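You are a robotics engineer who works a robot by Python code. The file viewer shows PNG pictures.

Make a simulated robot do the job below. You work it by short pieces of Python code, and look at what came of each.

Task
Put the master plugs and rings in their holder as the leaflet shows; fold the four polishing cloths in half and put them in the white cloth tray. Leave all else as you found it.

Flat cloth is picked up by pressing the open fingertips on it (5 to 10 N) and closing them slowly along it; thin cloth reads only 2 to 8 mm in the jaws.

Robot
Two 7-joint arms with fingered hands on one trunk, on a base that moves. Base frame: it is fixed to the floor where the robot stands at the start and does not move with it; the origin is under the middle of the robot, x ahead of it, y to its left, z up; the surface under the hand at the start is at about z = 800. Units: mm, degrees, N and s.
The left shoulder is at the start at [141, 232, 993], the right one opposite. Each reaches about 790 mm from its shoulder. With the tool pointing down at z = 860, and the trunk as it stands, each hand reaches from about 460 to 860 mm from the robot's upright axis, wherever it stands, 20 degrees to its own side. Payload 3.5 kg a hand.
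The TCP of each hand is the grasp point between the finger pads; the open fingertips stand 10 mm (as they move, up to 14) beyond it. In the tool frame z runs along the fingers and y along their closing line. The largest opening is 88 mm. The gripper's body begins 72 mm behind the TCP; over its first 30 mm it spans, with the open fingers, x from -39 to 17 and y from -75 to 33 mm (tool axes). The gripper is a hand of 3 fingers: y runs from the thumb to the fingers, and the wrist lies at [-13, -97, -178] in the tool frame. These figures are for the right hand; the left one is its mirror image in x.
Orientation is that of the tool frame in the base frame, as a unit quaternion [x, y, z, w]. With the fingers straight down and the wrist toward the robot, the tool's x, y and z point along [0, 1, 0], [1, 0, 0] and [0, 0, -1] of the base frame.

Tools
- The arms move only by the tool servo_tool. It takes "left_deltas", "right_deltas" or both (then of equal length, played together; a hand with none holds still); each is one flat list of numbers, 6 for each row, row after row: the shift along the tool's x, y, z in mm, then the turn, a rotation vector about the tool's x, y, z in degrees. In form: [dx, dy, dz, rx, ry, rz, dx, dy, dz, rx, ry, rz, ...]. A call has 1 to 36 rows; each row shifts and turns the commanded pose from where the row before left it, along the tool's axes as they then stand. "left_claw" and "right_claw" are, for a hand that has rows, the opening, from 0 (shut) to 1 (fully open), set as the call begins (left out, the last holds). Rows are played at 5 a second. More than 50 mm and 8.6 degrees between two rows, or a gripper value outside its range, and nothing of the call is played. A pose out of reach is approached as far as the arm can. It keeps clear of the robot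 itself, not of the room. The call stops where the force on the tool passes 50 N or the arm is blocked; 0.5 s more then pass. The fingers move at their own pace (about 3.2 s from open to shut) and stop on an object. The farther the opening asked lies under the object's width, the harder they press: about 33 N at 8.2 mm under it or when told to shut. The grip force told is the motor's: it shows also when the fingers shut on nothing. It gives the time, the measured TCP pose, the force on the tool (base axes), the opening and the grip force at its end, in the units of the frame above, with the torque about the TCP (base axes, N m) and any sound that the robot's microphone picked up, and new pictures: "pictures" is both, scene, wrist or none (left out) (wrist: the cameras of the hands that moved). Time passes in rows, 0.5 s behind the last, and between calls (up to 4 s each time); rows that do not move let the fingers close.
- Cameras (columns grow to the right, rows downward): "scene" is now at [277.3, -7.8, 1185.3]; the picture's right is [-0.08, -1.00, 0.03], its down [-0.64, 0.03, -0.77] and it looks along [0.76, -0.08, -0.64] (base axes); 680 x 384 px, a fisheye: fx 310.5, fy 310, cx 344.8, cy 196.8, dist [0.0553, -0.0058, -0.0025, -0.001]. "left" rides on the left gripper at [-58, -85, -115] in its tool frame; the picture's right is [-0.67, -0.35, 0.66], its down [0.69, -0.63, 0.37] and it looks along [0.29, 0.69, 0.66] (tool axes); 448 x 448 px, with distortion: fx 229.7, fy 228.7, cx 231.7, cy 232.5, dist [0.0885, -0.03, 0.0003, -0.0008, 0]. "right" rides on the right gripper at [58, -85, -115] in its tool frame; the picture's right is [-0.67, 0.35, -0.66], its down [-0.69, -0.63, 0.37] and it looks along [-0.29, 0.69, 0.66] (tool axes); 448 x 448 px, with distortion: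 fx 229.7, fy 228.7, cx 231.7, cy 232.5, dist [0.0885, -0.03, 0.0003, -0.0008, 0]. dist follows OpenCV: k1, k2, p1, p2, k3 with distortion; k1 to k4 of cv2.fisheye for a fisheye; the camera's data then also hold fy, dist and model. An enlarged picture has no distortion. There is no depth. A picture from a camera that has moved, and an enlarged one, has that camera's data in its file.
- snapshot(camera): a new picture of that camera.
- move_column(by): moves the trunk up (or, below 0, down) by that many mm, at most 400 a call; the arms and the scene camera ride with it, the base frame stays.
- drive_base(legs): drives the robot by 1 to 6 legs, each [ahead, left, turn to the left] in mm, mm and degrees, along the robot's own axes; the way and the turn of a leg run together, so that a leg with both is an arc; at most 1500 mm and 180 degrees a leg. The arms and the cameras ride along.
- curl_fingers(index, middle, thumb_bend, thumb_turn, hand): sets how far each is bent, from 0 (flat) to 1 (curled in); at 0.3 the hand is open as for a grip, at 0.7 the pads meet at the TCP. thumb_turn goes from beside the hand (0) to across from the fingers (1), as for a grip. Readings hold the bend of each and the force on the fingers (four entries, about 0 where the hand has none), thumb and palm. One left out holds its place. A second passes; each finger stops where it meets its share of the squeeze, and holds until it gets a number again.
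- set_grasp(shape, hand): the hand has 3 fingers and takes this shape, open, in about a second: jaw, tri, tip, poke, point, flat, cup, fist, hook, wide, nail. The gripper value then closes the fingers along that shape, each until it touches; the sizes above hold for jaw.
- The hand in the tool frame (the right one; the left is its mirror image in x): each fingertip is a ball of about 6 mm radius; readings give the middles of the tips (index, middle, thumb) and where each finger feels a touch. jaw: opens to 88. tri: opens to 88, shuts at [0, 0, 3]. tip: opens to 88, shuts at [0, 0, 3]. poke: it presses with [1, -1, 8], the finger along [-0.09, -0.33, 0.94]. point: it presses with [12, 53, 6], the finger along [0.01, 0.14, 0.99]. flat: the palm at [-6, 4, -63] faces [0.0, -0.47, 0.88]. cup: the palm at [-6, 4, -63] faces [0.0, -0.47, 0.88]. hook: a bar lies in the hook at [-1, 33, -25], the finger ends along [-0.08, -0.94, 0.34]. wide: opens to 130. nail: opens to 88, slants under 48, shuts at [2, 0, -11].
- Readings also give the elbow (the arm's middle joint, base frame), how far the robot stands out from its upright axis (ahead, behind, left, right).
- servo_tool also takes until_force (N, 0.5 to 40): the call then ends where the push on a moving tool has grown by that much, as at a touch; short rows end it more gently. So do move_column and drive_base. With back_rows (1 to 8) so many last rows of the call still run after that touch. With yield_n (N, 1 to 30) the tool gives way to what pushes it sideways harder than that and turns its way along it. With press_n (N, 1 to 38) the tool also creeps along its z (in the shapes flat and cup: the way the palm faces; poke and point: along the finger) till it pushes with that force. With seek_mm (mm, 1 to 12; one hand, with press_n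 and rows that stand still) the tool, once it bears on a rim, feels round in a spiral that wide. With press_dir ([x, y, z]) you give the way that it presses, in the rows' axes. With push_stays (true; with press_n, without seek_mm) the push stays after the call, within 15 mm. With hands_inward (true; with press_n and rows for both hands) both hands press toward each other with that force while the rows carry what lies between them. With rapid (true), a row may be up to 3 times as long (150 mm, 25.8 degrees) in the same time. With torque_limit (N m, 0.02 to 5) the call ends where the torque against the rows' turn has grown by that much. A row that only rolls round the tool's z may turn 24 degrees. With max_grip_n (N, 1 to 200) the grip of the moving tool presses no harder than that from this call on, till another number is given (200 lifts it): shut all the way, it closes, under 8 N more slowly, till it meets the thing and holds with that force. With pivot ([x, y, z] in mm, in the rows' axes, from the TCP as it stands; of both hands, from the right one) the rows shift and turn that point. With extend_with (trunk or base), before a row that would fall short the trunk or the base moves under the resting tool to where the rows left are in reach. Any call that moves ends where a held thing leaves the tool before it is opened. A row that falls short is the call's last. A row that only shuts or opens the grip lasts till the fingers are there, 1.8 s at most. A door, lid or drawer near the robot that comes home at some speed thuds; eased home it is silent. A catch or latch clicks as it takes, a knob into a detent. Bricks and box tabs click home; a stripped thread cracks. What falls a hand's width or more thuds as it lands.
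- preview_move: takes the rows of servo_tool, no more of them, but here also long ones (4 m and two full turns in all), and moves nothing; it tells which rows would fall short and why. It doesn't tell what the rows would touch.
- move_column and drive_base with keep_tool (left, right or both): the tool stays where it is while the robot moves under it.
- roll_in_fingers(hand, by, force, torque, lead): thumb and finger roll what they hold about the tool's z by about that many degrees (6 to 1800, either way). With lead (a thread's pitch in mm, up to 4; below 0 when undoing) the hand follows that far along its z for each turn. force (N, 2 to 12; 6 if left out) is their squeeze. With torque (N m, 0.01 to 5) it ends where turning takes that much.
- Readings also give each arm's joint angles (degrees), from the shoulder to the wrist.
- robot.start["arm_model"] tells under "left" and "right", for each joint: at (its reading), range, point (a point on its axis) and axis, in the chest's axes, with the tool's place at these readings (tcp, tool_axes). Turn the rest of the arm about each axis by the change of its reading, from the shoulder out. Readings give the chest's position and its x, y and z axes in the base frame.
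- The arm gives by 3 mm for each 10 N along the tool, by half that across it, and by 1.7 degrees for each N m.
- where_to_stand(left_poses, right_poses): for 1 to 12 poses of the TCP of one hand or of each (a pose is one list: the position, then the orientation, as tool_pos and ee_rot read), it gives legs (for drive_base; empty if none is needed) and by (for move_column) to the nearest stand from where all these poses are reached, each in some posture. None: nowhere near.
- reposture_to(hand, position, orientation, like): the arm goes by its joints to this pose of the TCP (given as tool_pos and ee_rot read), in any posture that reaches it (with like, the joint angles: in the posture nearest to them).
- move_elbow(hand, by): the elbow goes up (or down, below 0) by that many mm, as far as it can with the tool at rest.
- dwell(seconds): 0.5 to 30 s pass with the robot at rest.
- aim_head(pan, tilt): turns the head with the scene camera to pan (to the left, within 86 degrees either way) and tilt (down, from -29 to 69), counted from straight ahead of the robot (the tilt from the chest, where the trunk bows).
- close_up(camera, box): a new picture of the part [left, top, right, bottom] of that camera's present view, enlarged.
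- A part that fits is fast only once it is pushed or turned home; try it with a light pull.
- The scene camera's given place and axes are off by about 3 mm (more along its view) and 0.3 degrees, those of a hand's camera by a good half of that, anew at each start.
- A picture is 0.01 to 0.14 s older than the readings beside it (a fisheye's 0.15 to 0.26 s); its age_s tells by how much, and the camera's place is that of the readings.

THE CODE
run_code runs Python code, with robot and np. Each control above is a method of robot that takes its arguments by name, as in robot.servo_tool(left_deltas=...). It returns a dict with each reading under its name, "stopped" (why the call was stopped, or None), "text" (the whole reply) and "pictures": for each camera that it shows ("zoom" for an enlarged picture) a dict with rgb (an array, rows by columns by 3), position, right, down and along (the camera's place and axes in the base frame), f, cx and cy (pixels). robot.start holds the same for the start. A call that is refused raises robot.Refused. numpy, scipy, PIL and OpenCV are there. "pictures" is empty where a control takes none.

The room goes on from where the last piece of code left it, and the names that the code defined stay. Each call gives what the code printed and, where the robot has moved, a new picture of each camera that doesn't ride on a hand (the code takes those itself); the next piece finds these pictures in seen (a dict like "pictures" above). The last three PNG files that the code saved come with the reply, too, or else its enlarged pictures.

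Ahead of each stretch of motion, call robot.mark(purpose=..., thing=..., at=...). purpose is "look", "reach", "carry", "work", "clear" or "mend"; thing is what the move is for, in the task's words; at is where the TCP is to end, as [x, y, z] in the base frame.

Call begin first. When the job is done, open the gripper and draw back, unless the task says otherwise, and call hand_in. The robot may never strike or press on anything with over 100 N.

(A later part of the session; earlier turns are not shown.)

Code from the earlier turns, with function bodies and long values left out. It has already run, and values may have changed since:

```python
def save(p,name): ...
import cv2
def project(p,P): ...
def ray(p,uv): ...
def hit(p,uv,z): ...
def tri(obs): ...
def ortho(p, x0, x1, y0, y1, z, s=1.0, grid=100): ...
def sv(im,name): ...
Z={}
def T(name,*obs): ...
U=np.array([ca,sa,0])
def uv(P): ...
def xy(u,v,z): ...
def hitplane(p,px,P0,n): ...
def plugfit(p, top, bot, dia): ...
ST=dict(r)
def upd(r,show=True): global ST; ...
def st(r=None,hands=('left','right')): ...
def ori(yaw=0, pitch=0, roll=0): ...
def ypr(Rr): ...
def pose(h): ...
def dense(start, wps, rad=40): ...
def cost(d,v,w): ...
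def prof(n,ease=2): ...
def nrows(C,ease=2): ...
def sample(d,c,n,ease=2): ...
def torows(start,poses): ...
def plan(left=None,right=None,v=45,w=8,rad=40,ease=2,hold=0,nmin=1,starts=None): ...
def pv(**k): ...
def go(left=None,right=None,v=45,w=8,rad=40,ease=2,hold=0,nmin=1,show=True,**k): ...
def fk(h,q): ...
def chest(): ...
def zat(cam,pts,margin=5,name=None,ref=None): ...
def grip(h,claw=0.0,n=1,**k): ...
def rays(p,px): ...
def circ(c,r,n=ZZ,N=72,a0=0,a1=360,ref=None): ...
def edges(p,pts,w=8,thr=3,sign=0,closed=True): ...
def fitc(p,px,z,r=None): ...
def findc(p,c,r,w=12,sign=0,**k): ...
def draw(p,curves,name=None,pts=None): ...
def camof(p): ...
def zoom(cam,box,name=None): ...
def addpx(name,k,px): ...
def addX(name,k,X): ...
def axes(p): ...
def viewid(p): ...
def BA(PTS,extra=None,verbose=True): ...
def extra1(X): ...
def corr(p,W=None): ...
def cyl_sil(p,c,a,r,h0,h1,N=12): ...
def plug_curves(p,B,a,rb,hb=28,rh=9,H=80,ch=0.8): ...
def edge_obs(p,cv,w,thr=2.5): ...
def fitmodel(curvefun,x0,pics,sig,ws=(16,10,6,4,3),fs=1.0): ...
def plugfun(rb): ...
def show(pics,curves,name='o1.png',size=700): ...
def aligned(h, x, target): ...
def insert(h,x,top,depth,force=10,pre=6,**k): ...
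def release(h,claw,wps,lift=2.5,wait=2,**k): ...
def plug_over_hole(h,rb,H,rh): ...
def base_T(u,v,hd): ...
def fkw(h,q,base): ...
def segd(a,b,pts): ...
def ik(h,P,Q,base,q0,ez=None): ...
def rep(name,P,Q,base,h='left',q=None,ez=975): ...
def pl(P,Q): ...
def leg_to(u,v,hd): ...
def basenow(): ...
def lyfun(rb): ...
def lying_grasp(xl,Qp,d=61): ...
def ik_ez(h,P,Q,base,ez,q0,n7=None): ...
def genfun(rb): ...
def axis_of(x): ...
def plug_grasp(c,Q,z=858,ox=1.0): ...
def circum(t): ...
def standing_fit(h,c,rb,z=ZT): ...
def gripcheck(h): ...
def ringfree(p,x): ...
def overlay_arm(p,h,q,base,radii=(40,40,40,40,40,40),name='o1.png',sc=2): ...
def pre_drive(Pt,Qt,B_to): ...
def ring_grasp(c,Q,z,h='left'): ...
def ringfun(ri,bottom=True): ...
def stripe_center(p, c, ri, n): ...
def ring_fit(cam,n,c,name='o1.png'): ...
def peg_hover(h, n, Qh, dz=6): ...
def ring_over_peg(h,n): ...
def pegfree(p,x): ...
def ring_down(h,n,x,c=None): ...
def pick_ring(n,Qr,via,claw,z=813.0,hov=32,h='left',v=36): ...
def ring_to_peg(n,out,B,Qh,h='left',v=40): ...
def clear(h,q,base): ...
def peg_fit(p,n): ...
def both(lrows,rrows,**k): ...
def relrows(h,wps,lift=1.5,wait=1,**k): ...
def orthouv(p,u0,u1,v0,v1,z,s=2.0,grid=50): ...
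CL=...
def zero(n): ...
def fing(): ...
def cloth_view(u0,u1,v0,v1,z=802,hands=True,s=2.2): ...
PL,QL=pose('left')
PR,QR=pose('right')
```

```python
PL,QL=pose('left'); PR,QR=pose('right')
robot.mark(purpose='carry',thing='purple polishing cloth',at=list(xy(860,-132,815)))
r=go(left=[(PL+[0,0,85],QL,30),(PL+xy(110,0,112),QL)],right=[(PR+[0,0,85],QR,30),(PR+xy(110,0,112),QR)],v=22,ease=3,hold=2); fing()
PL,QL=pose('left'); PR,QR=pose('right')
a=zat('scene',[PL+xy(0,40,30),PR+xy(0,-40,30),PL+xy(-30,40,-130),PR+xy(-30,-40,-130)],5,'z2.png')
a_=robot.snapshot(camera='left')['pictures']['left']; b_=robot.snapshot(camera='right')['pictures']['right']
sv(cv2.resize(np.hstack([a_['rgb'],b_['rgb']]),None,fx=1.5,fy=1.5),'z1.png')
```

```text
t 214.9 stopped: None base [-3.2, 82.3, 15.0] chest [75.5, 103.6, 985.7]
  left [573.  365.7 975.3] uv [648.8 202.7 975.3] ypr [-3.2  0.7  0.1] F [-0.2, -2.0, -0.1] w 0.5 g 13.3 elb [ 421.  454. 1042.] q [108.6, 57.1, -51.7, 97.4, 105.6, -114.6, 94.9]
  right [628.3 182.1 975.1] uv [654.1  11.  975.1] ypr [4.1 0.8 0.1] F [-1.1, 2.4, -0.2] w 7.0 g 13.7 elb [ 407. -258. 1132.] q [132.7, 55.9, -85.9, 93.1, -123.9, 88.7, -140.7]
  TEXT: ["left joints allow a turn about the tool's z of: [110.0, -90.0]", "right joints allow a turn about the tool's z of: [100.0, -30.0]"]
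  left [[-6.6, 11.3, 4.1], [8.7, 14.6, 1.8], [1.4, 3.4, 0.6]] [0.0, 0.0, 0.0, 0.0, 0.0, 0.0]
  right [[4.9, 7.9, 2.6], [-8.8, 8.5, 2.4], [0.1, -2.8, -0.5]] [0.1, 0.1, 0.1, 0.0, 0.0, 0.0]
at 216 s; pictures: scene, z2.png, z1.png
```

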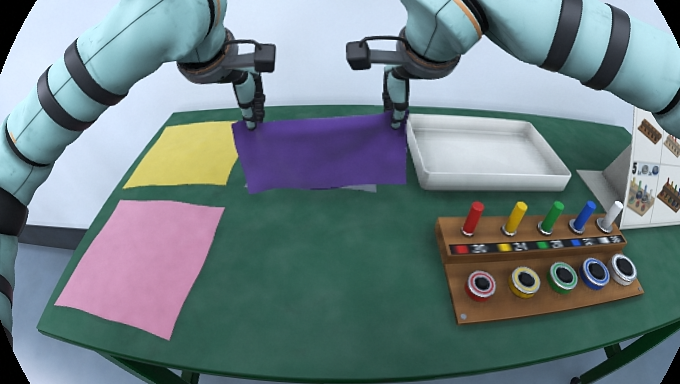

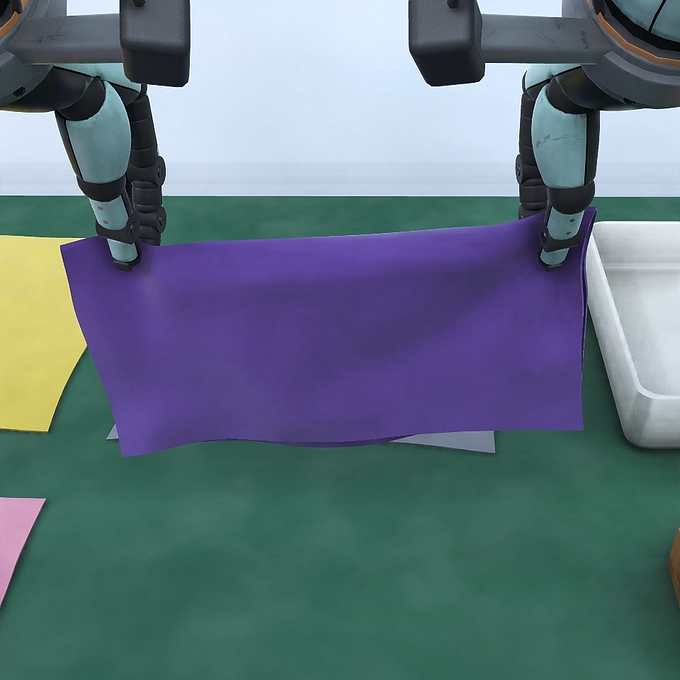

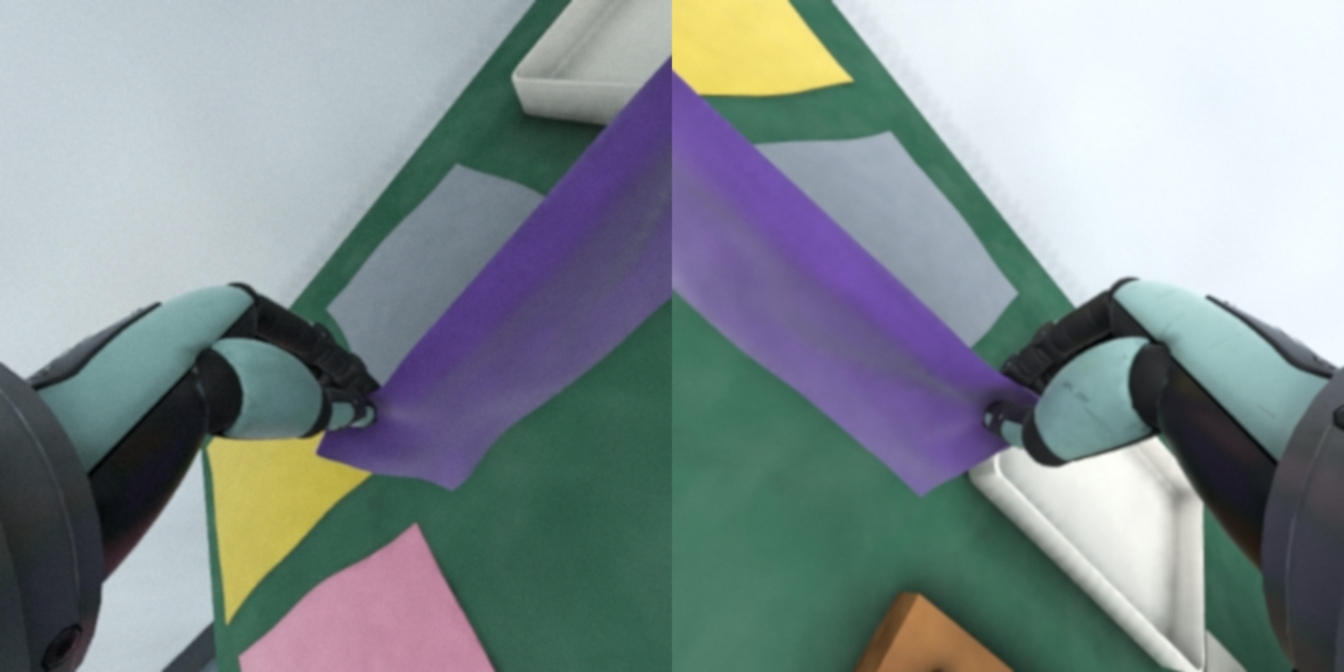

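```python
a_['cam']='left'; b_['cam']='right'
X1,e1=tri([(corr(a),(122,456)),(corr(a_),(454/1.5,490/1.5))]); X2,e2=tri([(corr(a),(583,430)),(corr(b_),((921-672)/1.5,495/1.5))])
X3,e3=tri([(corr(a),(60,245)),(corr(a_),(317/1.5,454/1.5))])
print(uv(X1),e1,uv(X2),e2,uv(X3),e3, uv(hitplane(corr(a),(595,208),PR,U)))
for B_ in[(118,-254,0),(118,-190,0),(125,-150,0)]:
    base=base_T(*B_); print(B_)
    for h,v_,yw in(('left',-132,-3),('right',-323,4)):
        for u_,z_,pt in((765,915,0),(865,815,-12),(865,815,0),(870,915,10),(775,815,12)):
            rep('%s %d %d %d'%(h[0],u_,z_,pt),xy(u_,v_,z_),ori(yw,pt),base,h=h,q=np.array(ST[h+'_joint angles']),ez=1030)
```

```text
[645.11 228.73 854.88] [0.2959633165912944, 0.2959633165915825] [645.48 -16.49 873.56] [0.8535058966205198, 0.8535058966204195] [648.2  230.44 979.83] [0.24637131555533492, 0.24637131555516437] [654.06  -6.62 995.5 ]
(118, -254, 0)
l 765 915 0 err   0.0 q [ 105.   58.  -60.   98.   97. -102.   91.] elb [ 521.  125. 1029.] clr [555. 335. 314. 266. 332.]
l 865 815 -12 err   0.0 q [112.  39. -84.  51. 108. -79.  58.] elb [ 556.   28. 1021.] clr [484. 327. 324. 273. 354.]
l 865 815 0 err   0.0 q [110.  47. -85.  70.  90. -68.  71.] elb [ 546.   70. 1024.] clr [524. 326. 323. 270. 354.]
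l 870 915 10 err   0.0 q [108.  50. -67.  77.  81. -80.  75.] elb [ 539.   87. 1028.] clr [538. 325. 320. 262. 363.]
l 775 815 12 err   0.0 q [106.  61. -84. 108.  66. -76. 104.] elb [ 513.  140. 1025.] clr [558. 329. 318. 261. 343.]
r 765 915 0 err   0.0 q [ 110.   50.  -64.   94. -147.  102. -148.] elb [ 538. -594. 1036.] clr [128.  88.  98. 190. 152.]
r 865 815 -12 err   0.0 q [ 116.   31.  -90.   44. -110.   76. -165.] elb [ 559. -489. 1027.] clr [105.  34. 111. 202. 174.]
r 865 815 0 err   0.0 q [ 114.   40.  -89.   65. -126.   67. -143.] elb [ 555. -536. 1030.] clr [110.  25.  98. 195. 174.]
r 870 915 10 err   0.0 q [ 112.   43.  -70.   72. -145.   80. -148.] elb [ 550. -556. 1035.] clr [117.  48.  90. 181. 204.]
r 775 815 12 err   0.0 q [ 110.   53.  -87.  104. -157.   79. -116.] elb [ 534. -606. 1031.] clr [128.  62.  92. 180. 152.]
(118, -190, 0)
l 765 915 0 err   0.0 q [ 109.   48.  -62.   93.   96. -106.   98.] elb [ 544.  138. 1029.] clr [588. 335. 314. 266. 332.]
l 865 815 -12 err   0.0 q [114.  29. -85.  42. 109. -79.  60.] elb [ 560.   35. 1020.] clr [489. 327. 324. 273. 354.]
l 865 815 0 err   0.0 q [113.  38. -86.  64.  90. -70.  76.] elb [ 557.   83. 1024.] clr [536. 326. 323. 270. 354.]
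l 870 915 10 err   0.0 q [111.  41. -67.  71.  80. -83.  79.] elb [ 553.  101. 1028.] clr [556. 325. 320. 262. 363.]
l 775 815 12 err   0.0 q [110.  51. -86. 103.  68. -82. 110.] elb [ 539.  152. 1026.] clr [595. 329. 318. 261. 343.]
r 765 915 0 err   0.0 q [ 106.   61.  -62.   99. -142.   98. -151.] elb [ 514. -579. 1036.] clr [149.  97.  98. 190. 152.]
r 865 815 -12 err   0.0 q [ 113.   41.  -88.   52. -112.   76. -167.] elb [ 554. -479. 1029.] clr [111.  40. 111. 202. 174.]
r 865 815 0 err   0.0 q [ 111.   49.  -88.   71. -124.   65. -147.] elb [ 542. -521. 1030.] clr [121.  34.  98. 195. 174.]
r 870 915 10 err   0.0 q [ 109.   53.  -69.   77. -141.   77. -151.] elb [ 534. -541. 1034.] clr [130.  56.  90. 181. 204.]
r 775 815 12 err   0.0 q [ 107.   64.  -86.  109. -155.   73. -118.] elb [ 506. -592. 1031.] clr [153.  71.  92. 180. 152.]
(125, -150, 0)
l 765 915 0 err   0.0 q [ 111.   41.  -62.   90.   96. -108.  102.] elb [ 560.  145. 1029.] clr [597. 335. 314. 266. 332.]
l 865 815 -12 err   0.0 q [116.  23. -85.  38. 109. -80.  62.] elb [ 565.   42. 1018.] clr [495. 327. 324. 273. 354.]
l 865 815 0 err   0.0 q [114.  32. -87.  61.  90. -72.  79.] elb [ 567.   92. 1024.] clr [544. 326. 323. 270. 354.]
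l 870 915 10 err   0.0 q [113.  35. -67.  68.  79. -86.  83.] elb [ 565.  111. 1028.] clr [562. 325. 320. 262. 363.]
l 775 815 12 err   0.0 q [112.  44. -86. 100.  70. -85. 114.] elb [ 557.  158. 1026.] clr [607. 329. 318. 261. 343.]
r 765 915 0 err   0.0 q [ 104.   67.  -61.  102. -139.   95. -153.] elb [ 499. -570. 1036.] clr [161. 102.  98. 190. 152.]
r 865 815 -12 err   0.0 q [ 111.   48.  -86.   58. -112.   75. -168.] elb [ 552. -475. 1030.] clr [113.  42. 111. 202. 174.]
r 865 815 0 err   0.0 q [ 109.   55.  -87.   75. -124.   64. -149.] elb [ 536. -513. 1030.] clr [127.  38.  98. 195. 174.]
r 870 915 10 err   0.0 q [ 107.   59.  -68.   81. -138.   75. -152.] elb [ 526. -531. 1034.] clr [138.  60.  90. 181. 204.]
r 775 815 12 err   0.0 q [ 104.   71.  -85.  112. -154.   69. -120.] elb [ 490. -583. 1031.] clr [167.  76.  92. 180. 152.]
at 216 s; pictures: none, as the robot has not moved
```

```python
r=upd(robot.drive_base(legs=[leg_to(120,-195,0)])); print(basenow()); fing()
def lay_path(vL,vR,lL,lR,u0,floor,pitch=18,yaws=(-3,4),zend=15):
    out={}
    for h,v_,l,yw in(('left',vL,lL,yaws[0]),('right',vR,lR,yaws[1])):
        out[h]=[(xy(u0,v_,floor+l+8),ori(yw,6),10),(xy(u0-24,v_,floor+l-10),ori(yw,8),15),(xy(u0-l+zend-15,v_,floor+zend),ori(yw,pitch))]
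    return out
PL,QL=pose('left'); PR,QR=pose('right'); sp=uv(PL)[1]-uv(PR)[1]; print(sp)
vL=-228.5+sp/2+0.5; vR=vL-sp
LP=lay_path(vL,vR,120,102,893,805)
pre=dict(left=[(xy(870,vL,980),ori(-3,4),25),LP['left'][0][:2]],right=[(xy(873,vR,966),ori(4,4),25),LP['right'][0][:2]])
t=robot.preview_move(**plan(left=pre['left'][:1]+LP['left'],right=pre['right'][:1]+LP['right']))['text']; print(t); assert t.startswith('every')
r=go(**pre,v=26,ease=3,hold=2); fing()
base=base_T(*basenow()); print(clear('right',np.array(ST['right_joint angles']),base))
a=cloth_view(690,950,-420,-40,805,hands=False)
a_=robot.snapshot(camera='left')['pictures']['left']; b_=robot.snapshot(camera='right')['pictures']['right']
sv(cv2.resize(np.hstack([a_['rgb'],b_['rgb']]),None,fx=1.5,fy=1.5),'z1.png')
```

```text
t 218.3 stopped: None base [169.7, -158.4, 15.6] chest [248.8, -133.8, 985.7]
  left [745.1 130.8 975. ] uv [753.3 -69.1 975. ] ypr [-2.9  0.5  0.1] F [-0.5, -1.7, 0.7] w 0.5 g 13.8 elb [ 524.  181. 1042.] q [108.6, 57.1, -51.7, 97.4, 105.6, -114.6, 94.9]
  right [801.4 -52.5 974.6] uv [ 759.6 -260.8  974.6] ypr [4.4 0.8 0.1] F [-0.6, 2.0, -0.1] w 6.6 g 13.5 elb [ 513. -530. 1132.] q [132.6, 55.9, -85.9, 93.1, -123.9, 88.7, -140.8]
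(np.float64(122.2), np.float64(-197.4), 0.4)
  left [[-6.6, 11.3, 4.1], [8.7, 14.6, 1.8], [1.4, 3.4, 0.6]] [0.0, 0.0, 0.0, 0.0, 0.0, 0.0]
  right [[4.9, 7.9, 2.6], [-10.4, 9.4, 2.4], [0.1, -2.8, -0.5]] [0.0, 0.0, 0.0, 0.0, 0.0, 0.0]
191.6487741942554
every row is in reach
left fingertips at the last pose, as now bent (base frame): [[793.0, 72.0, 820.0], [793.0, 87.0, 823.0], [783.0, 77.0, 820.0]]
right fingertips at the last pose, as now bent (base frame): [[854.0, -97.0, 820.0], [860.0, -111.0, 821.0], [845.0, -106.0, 819.0]]
t 220.9 stopped: None base [169.6, -158.2, 15.6] chest [249.0, -133.4, 985.7]
  left [896.7 106.5 933.4] uv [ 893.3 -132.3  933.4] ypr [-3.   5.9  0. ] F [0.2, -1.3, 0.4] w 0.5 g 14.1 elb [ 563.   61. 1016.] q [110.4, 32.5, -52.8, 55.9, 78.7, -91.1, 68.1]
  right [946.5 -77.7 915. ] uv [ 893.  -323.1  915. ] ypr [ 4.   6.1 -0.1] F [-0.7, 1.3, -1.0] w 6.5 g 13.6 elb [ 543. -515. 1071.] q [120.0, 50.0, -85.6, 66.5, -123.1, 69.2, -152.5]
  TEXT: ["left joints allow a turn about the tool's z of: [50.0, -40.0]", "right joints allow a turn about the tool's z of: [60.0, -10.0]"]
  left [[-6.6, 11.3, 4.1], [8.7, 14.6, 1.8], [1.4, 3.4, 0.6]] [0.1, 0.1, 0.0, 0.0, 0.1, 0.0]
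  right [[4.9, 7.9, 2.6], [-10.4, 9.4, 2.4], [0.1, -2.8, -0.5]] [0.0, 0.0, 0.0, 0.0, 0.0, 0.1]
[143.  55.  92. 182. 216.]
at 222 s; pictures: scene, o1.png, z1.png
```

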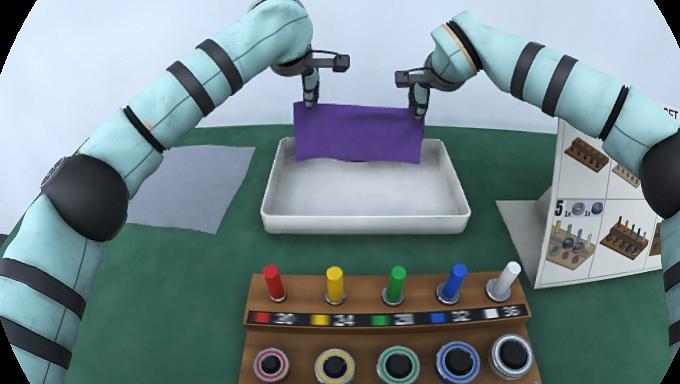

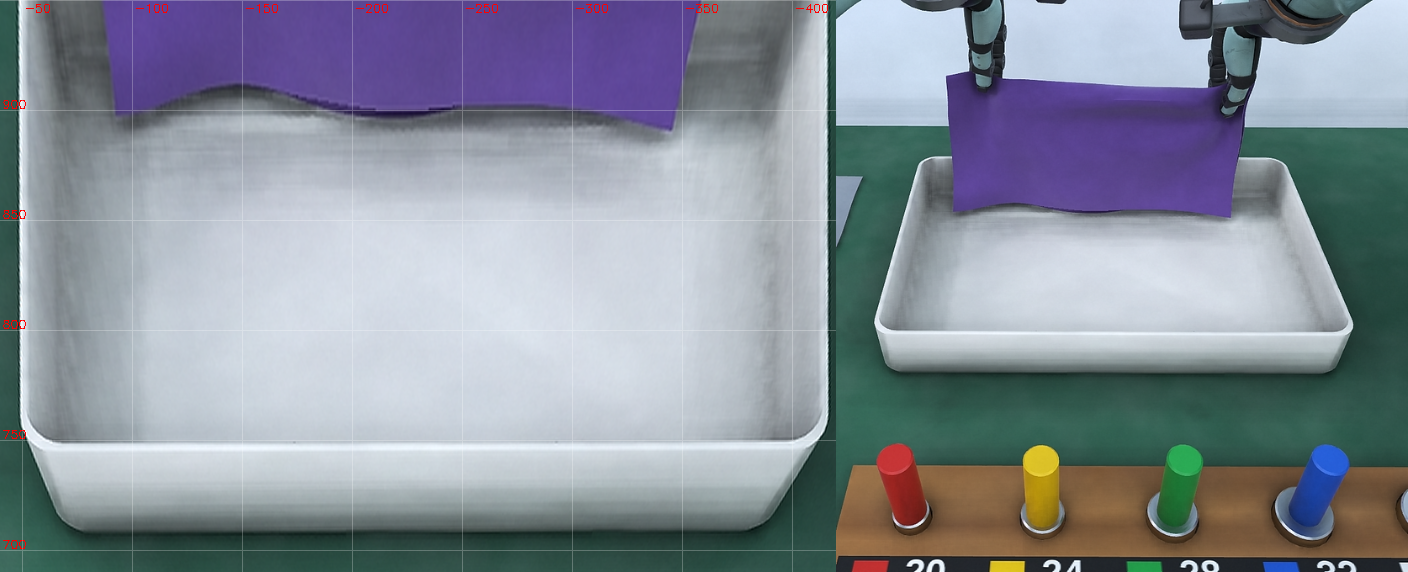

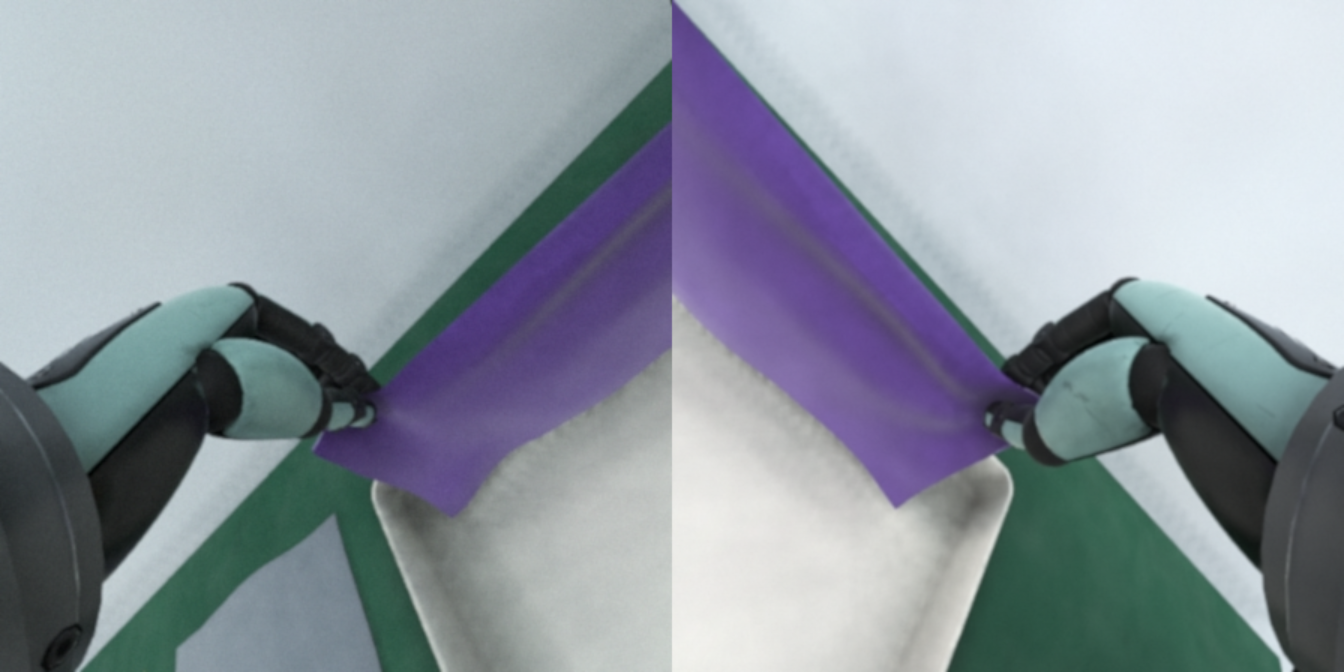

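```python
mid={h:(LP[h][1][0]*0.55+LP[h][2][0]*0.45,ori(-3 if h=='left' else 4,12.5)) for h in LP}
r=go(left=[LP['left'][1],mid['left']],right=[LP['right'][1],mid['right']],v=12,ease=1)
def tray_view():
    a=cloth_view(690,950,-420,-40,808,hands=False)
    a_=robot.snapshot(camera='left')['pictures']['left']; b_=robot.snapshot(camera='right')['pictures']['right']
    sv(cv2.resize(np.hstack([a_['rgb'],b_['rgb']]),None,fx=1.5,fy=1.5),'z1.png'); return a
a=tray_view()
```

```text
t 225.3 stopped: None base [169.6, -158.2, 15.6] chest [248.5, -133.3, 985.7]
  left [830.6  89.6 872. ] uv [ 825.  -131.3  872. ] ypr [-2.9 12.6  0.3] F [-0.2, -1.4, 0.1] w 0.5 g 13.8 elb [549. 132. 965.] q [97.5, 43.0, -55.7, 90.5, 69.3, -95.4, 90.8]
  right [888.7 -94.  863.1] uv [ 833.  -323.7  863.1] ypr [ 3.9 12.3  0.3] F [0.2, 3.2, 0.4] w 6.5 g 14.5 elb [ 521. -572. 1057.] q [114.9, 60.7, -87.8, 95.0, -142.8, 67.1, -126.4]
  TEXT: ["left joints allow a turn about the tool's z of: [110.0, -70.0]", "right joints allow a turn about the tool's z of: [110.0, -30.0]"]
at 225 s; pictures: scene, o1.png, z1.png
```

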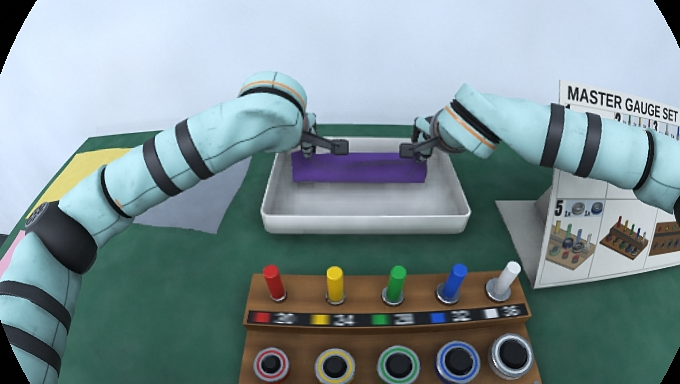

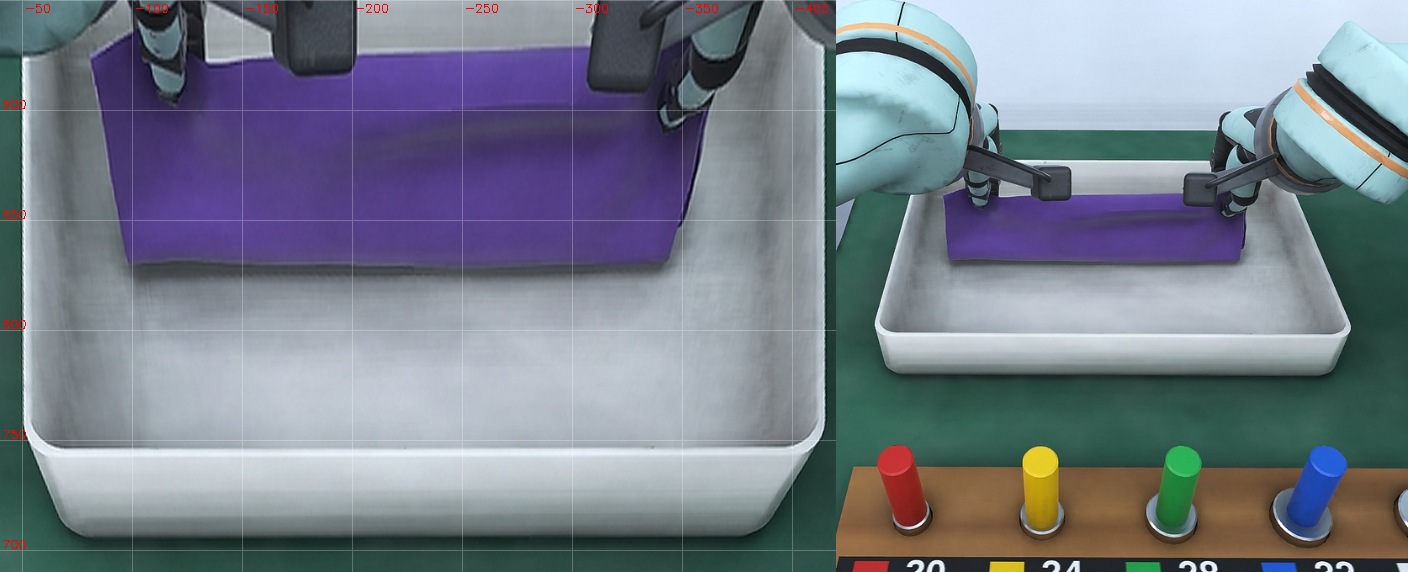

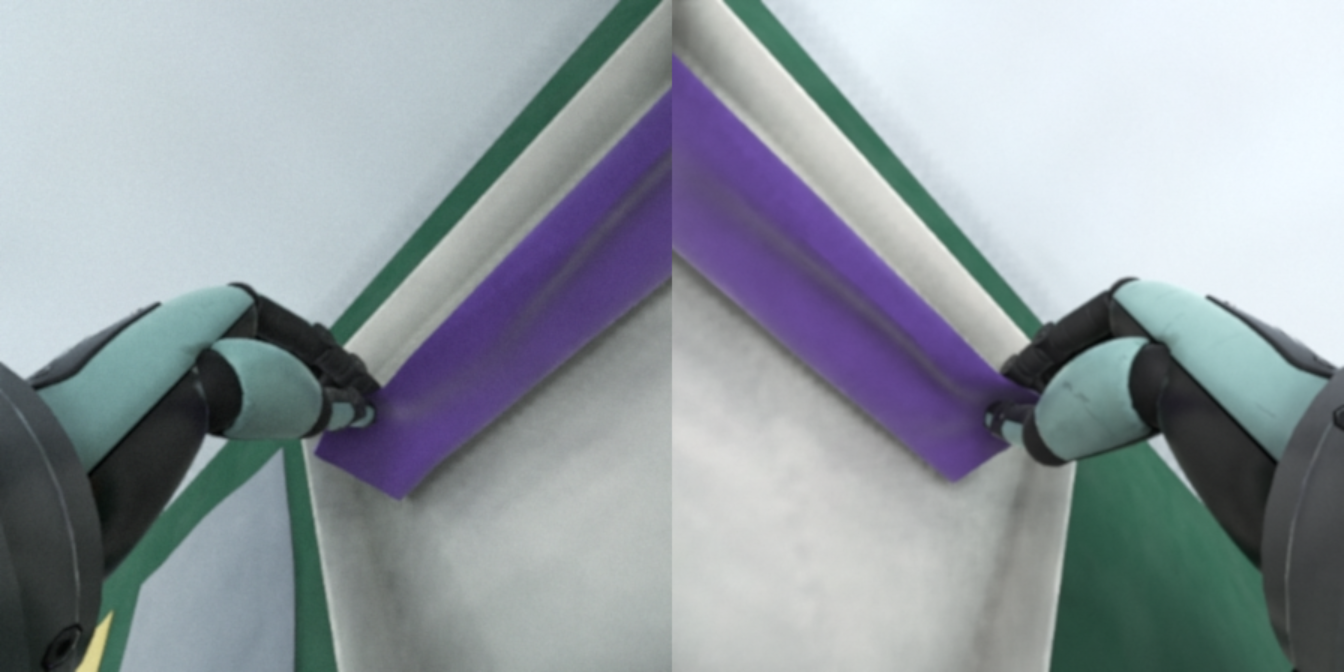

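```python
r=go(left=[(xy(772,vL,820),ori(-3,16))],right=[(xy(789,vR,820),ori(4,16))],v=14,ease=1); fing()
a=tray_view()
```

```text
t 227.3 stopped: None base [169.6, -158.2, 15.6] chest [248.4, -133.4, 985.2]
  left [779.9  74.4 819.3] uv [ 772.1 -132.7  819.3] ypr [-2.8 16.2 -0.4] F [1.2, -2.6, 2.0] w 0.3 g 13.7 elb [534. 158. 931.] q [89.7, 46.4, -59.5, 107.0, 60.4, -98.7, 104.5]
  right [ 846.1 -105.5  819.4] uv [ 788.8 -323.6  819.4] ypr [ 4.1 15.9 -0.2] F [-0.3, 3.2, 1.2] w 6.5 g 14.3 elb [ 513. -592. 1039.] q [110.4, 64.1, -90.2, 109.3, -159.4, 71.3, -112.9]
  TEXT: ["left joints allow a turn about the tool's z of: [300.0, -50.0]", "right joints allow a turn about the tool's z of: [330.0, -40.0]"]
  left [[-6.6, 11.3, 4.1], [8.7, 14.6, 1.8], [1.8, 2.7, 0.7]] [0.0, 0.0, 0.0, 0.0, 0.1, 0.1]
  right [[4.9, 7.9, 2.6], [-10.4, 9.4, 2.4], [0.1, -2.8, -0.5]] [0.0, 0.1, 0.1, 0.0, 0.0, 0.0]
at 228 s; pictures: scene, o1.png, z1.png
```

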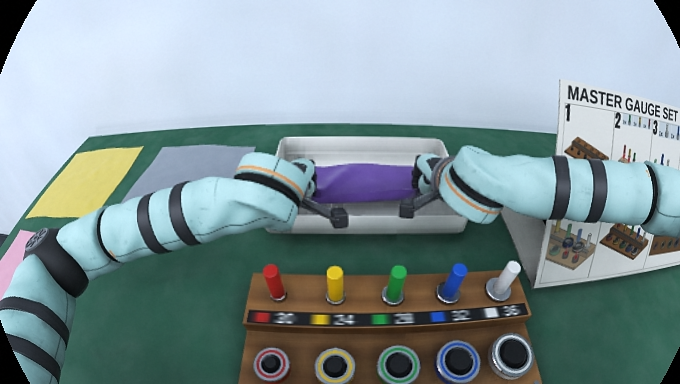

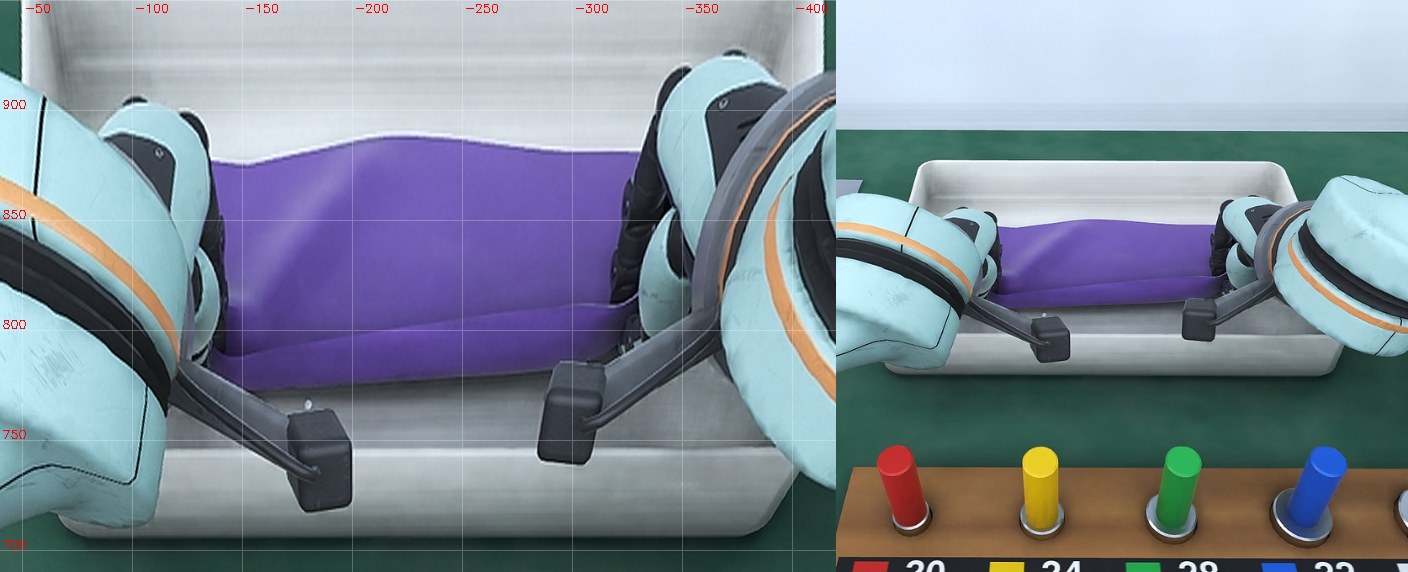

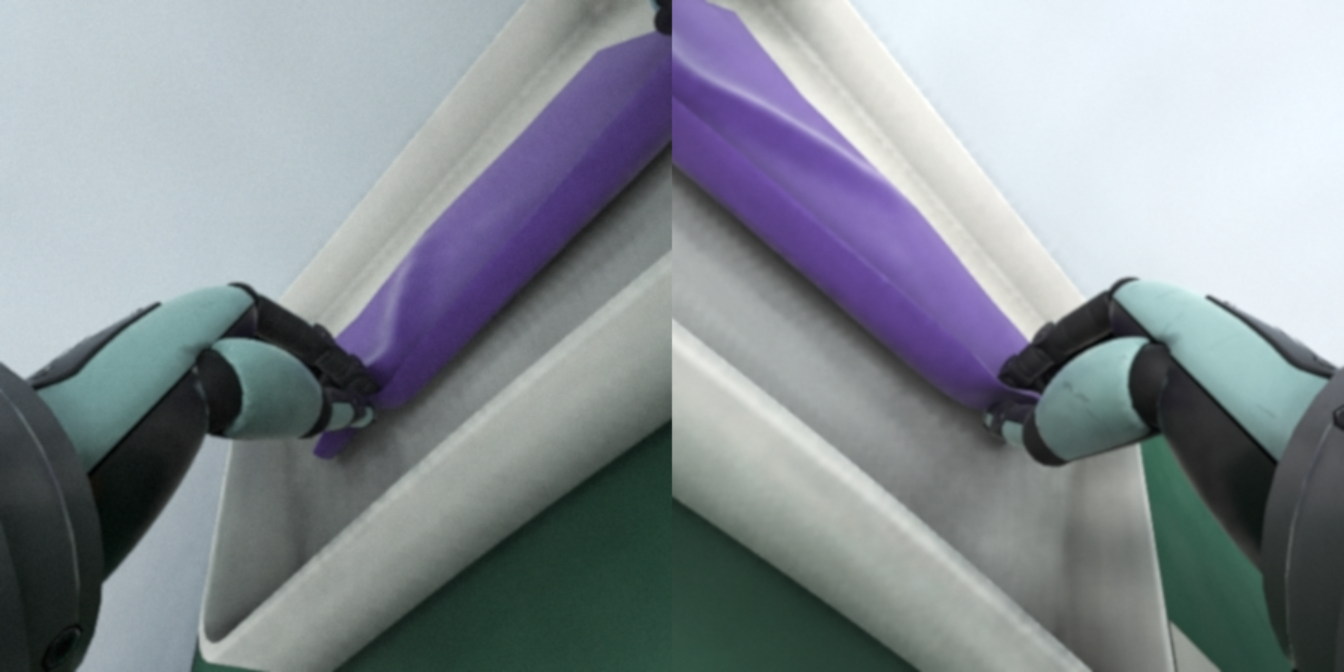

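```python
robot.mark(purpose='clear',thing='purple polishing cloth',at=list(xy(765,vL,880)))
def seq(h,poses): return torows(pose(h),poses)
QL,QR=ori(-3,16),ori(4,16)
Lp=[(xy(772,vL,822),QL),(xy(771,vL,824),QL),(xy(769,vL,825),QL),(xy(765,vL,826),QL),(xy(760,vL,830),QL),(xy(755,vL,840),QL),(xy(752,vL,858),QL),(xy(750,vL,880),ori(-3,14)),(xy(750,vL,900),ori(-3,12)),(xy(750,vL,915),ori(-3,10))]
Rp=[(xy(789,vR,822),QR),(xy(788,vR,824),QR),(xy(784,vR,825),QR),(xy(776,vR,826),QR),(xy(766,vR,829),QR),(xy(757,vR,838),QR),(xy(752,vR,856),QR),(xy(750,vR,880),ori(4,14)),(xy(750,vR,900),ori(4,12)),(xy(750,vR,915),ori(4,10))]
r=both(seq('left',Lp),seq('right',Rp),left_claw=0.28,right_claw=0.3); fing()
a=tray_view()
```

```text
t 230.0 stopped: None base [169.6, -158.2, 15.6] chest [248.3, -133.4, 985.2]
  left [758.5  69.  915. ] uv [ 750.1 -132.3  915. ] ypr [-3.2  9.7  0. ] F [0.5, -1.3, 0.5] w 26.0 g 0.0 elb [543. 151. 995.] q [101.7, 48.4, -54.0, 105.9, 85.9, -112.1, 105.5]
  right [ 808.7 -115.8  915.5] uv [ 750.  -323.8  915.5] ypr [ 4.2 10.2 -0.3] F [1.2, 0.7, -1.4] w 27.9 g 0.1 elb [ 489. -600. 1095.] q [122.9, 69.6, -86.3, 113.0, -140.2, 80.3, -126.9]
  TEXT: ["left joints allow a turn about the tool's z of: [140.0, -90.0]", "right joints allow a turn about the tool's z of: [330.0, -30.0]"]
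  left [[-5.2, 17.6, 2.5], [9.4, 18.2, 2.5], [0.3, -19.1, 1.9]] [0.0, 0.1, 0.1, 0.1, 0.0, 0.0]
  right [[5.4, 19.3, 4.1], [-9.5, 19.4, 2.4], [-0.5, -21.0, 1.8]] [0.0, 0.0, 0.0, 0.0, 0.0, 0.1]
at 230 s; pictures: scene, o1.png, z1.png
```

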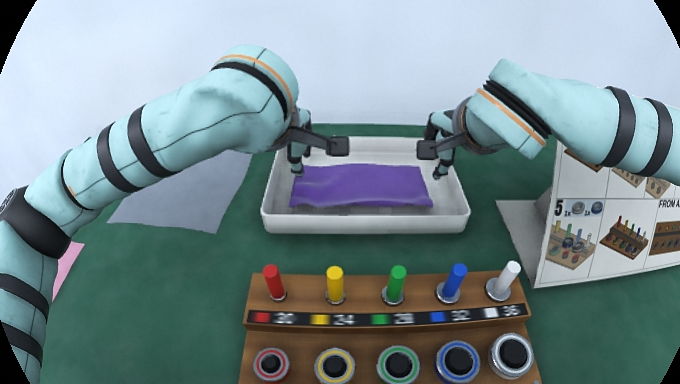

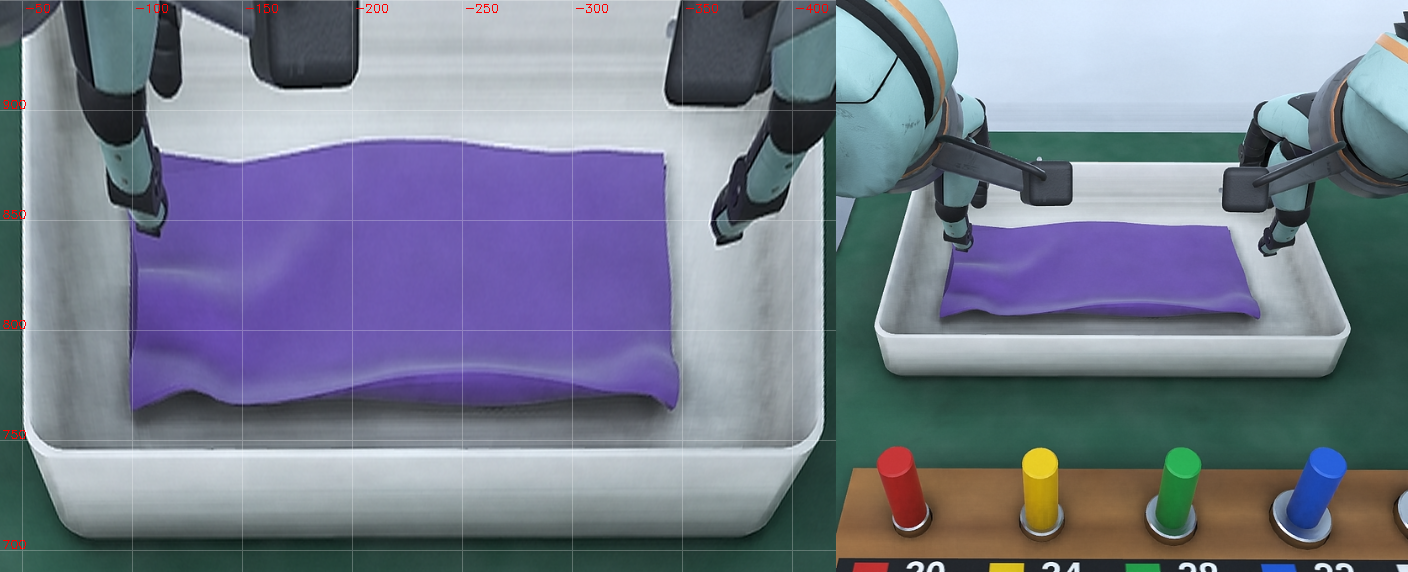

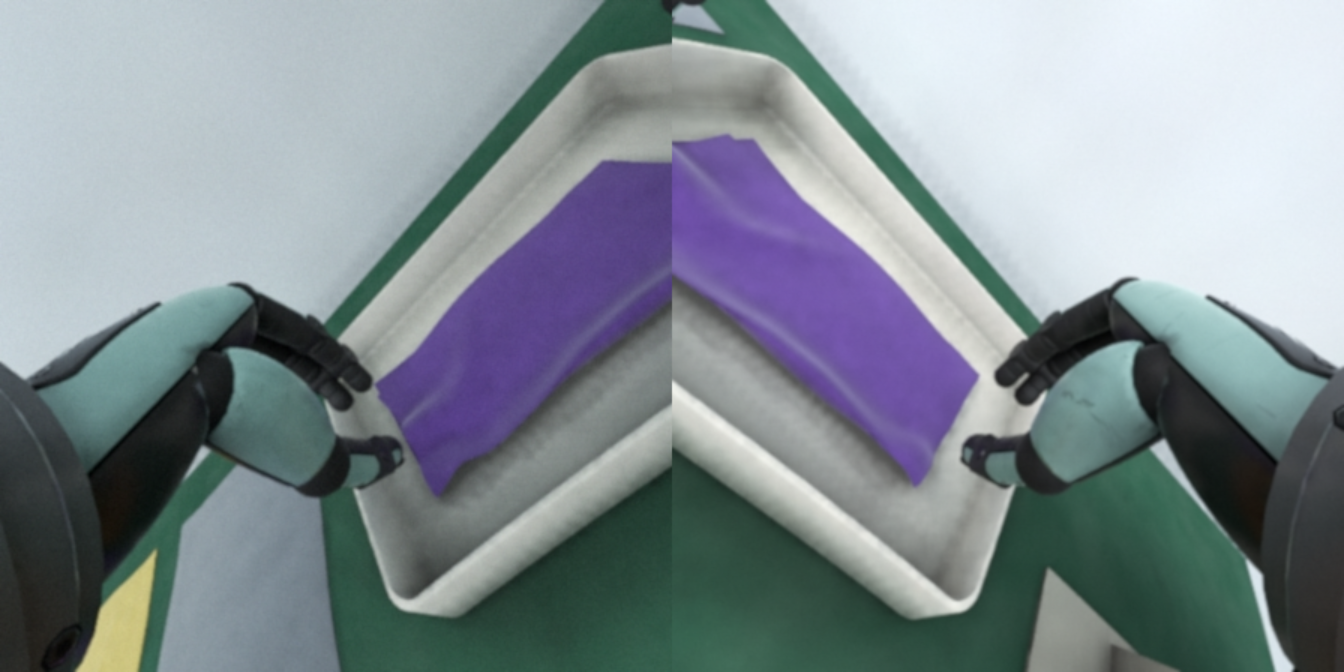

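```python
a1=zat('scene',[xy(750,-90,805),xy(890,-90,815),xy(750,-200,805),xy(890,-200,815)],3); a2=zat('scene',[xy(750,-360,805),xy(890,-360,815),xy(750,-250,805),xy(890,-250,815)],3)
sv(np.hstack([a1['rgb'],a2['rgb']]),'o1.png')
b1=zat('left',[xy(750,-95,805),xy(890,-95,815),xy(750,-200,805),xy(890,-200,815)],3); b2=zat('right',[xy(750,-360,805),xy(890,-360,815),xy(750,-250,805),xy(890,-250,815)],3)
sv(cv2.resize(np.hstack([b1['rgb'],b2['rgb']]),None,fx=1.5,fy=1.5),'o2.png')
```

```text
at 230 s; pictures: o1.png, o2.png
```

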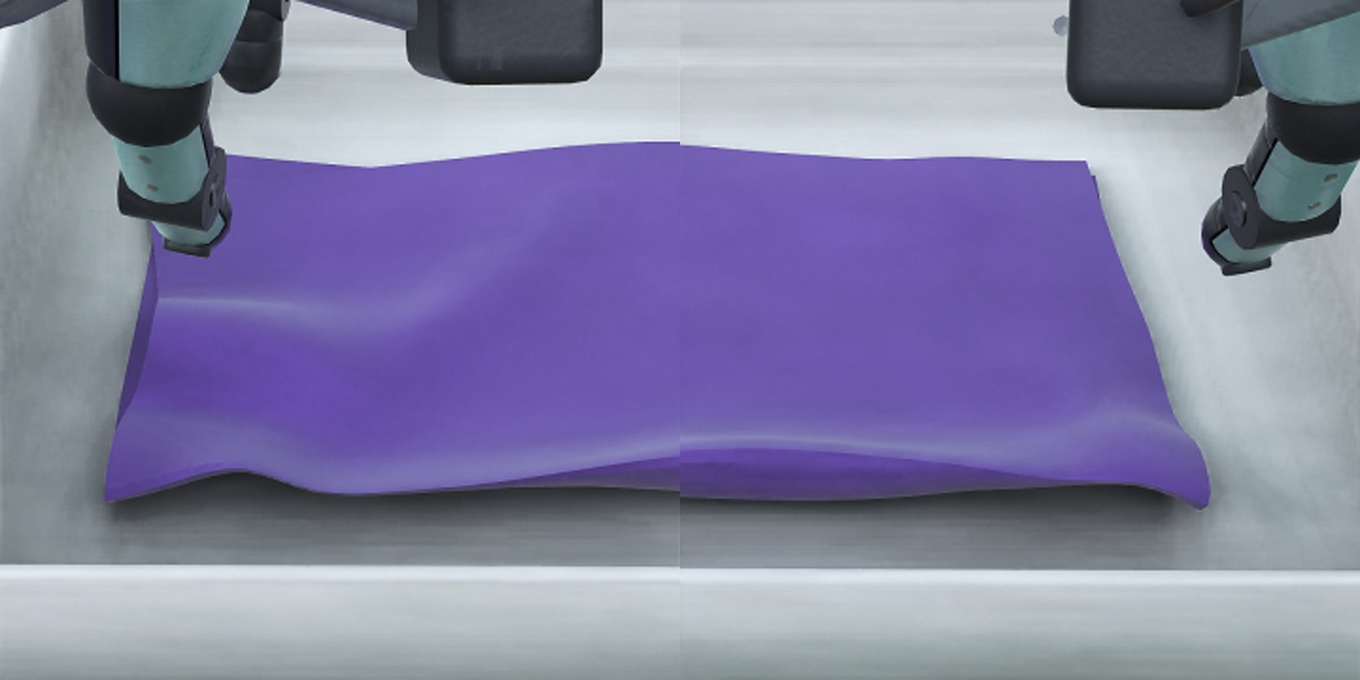

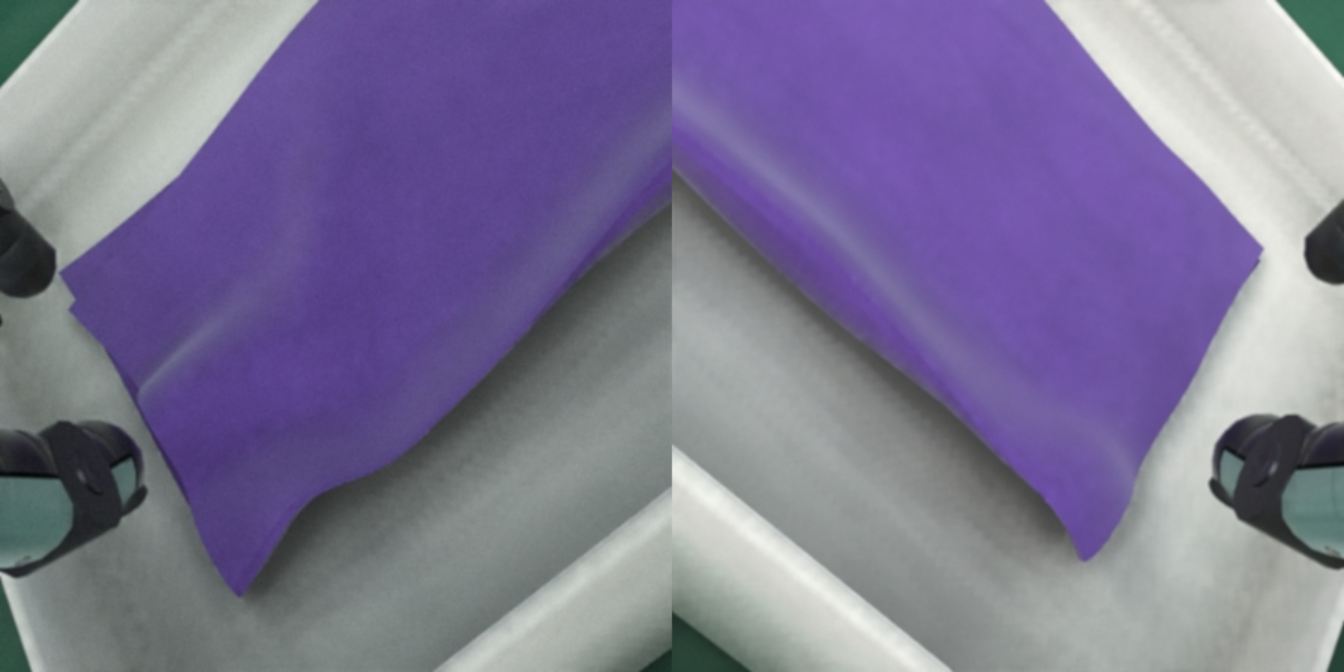

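```python
CL['grey']=((844,224),(833,28)); CY={'grey':3.2,'pink':4.0,'yellow':-2.0}
robot.mark(purpose='reach',thing='grey polishing cloth',at=list(xy(*CL['grey'][0],810)))
r=upd(robot.drive_base(legs=[leg_to(118,95,0)])); print(basenow())
a=cloth_view(680,1000,-30,290,hands=False)
Z['yel']=zat('scene',[xy(700,290,802),xy(700,580,802),xy(1000,290,802),xy(1000,580,802)],3)
sv(orthouv(corr(Z['yel']),690,1010,280,600,802,2.2)[0],'o2.png')
def press_on(n,rows_open=11):
    (cl,cr),yw=CL[n],CY[n]; QL,QR=ori(yw-3,0.8),ori(yw+3,0.8)
    w=dict(left=[(xy(*cl,865),QL,35),(xy(*cl,812),QL)],right=[(xy(*cr,865),QR,35),(xy(*cr,813),QR)])
    t=robot.preview_move(**plan(**w))['text']; print(t.split('\n')[0]); assert t.startswith('every')
    r=go(**w,v=36,nmin=rows_open,left_claw=1.0,right_claw=1.0); assert not r['stopped']
    robot.mark(purpose='work',thing=n+' polishing cloth',at=list(xy(*cl,809)))
    r=both(zero(4),zero(4),press_n=8); fing()
```

```text
t 232.4 stopped: None base [86.1, 128.6, 15.1] chest [167.4, 150.1, 985.2]
  left [678.9 350.2 915.3] uv [747.  159.9 915.3] ypr [-3.5  9.8  0.1] F [0.5, -0.9, 0.6] w 26.0 g 0.0 elb [540. 444. 994.] q [101.6, 48.5, -53.9, 105.9, 85.7, -112.0, 105.3]
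  right [727.8 164.7 915.5] uv [745.5 -31.9 915.5] ypr [ 3.9 10.2 -0.1] F [-0.4, 1.7, -0.4] w 27.9 g 0.1 elb [ 483. -308. 1094.] q [122.8, 69.7, -86.2, 113.0, -140.1, 80.2, -126.8]
(np.float64(116.8), np.float64(101.5), -0.1)
at 232 s; pictures: scene, o1.png, o2.png
```

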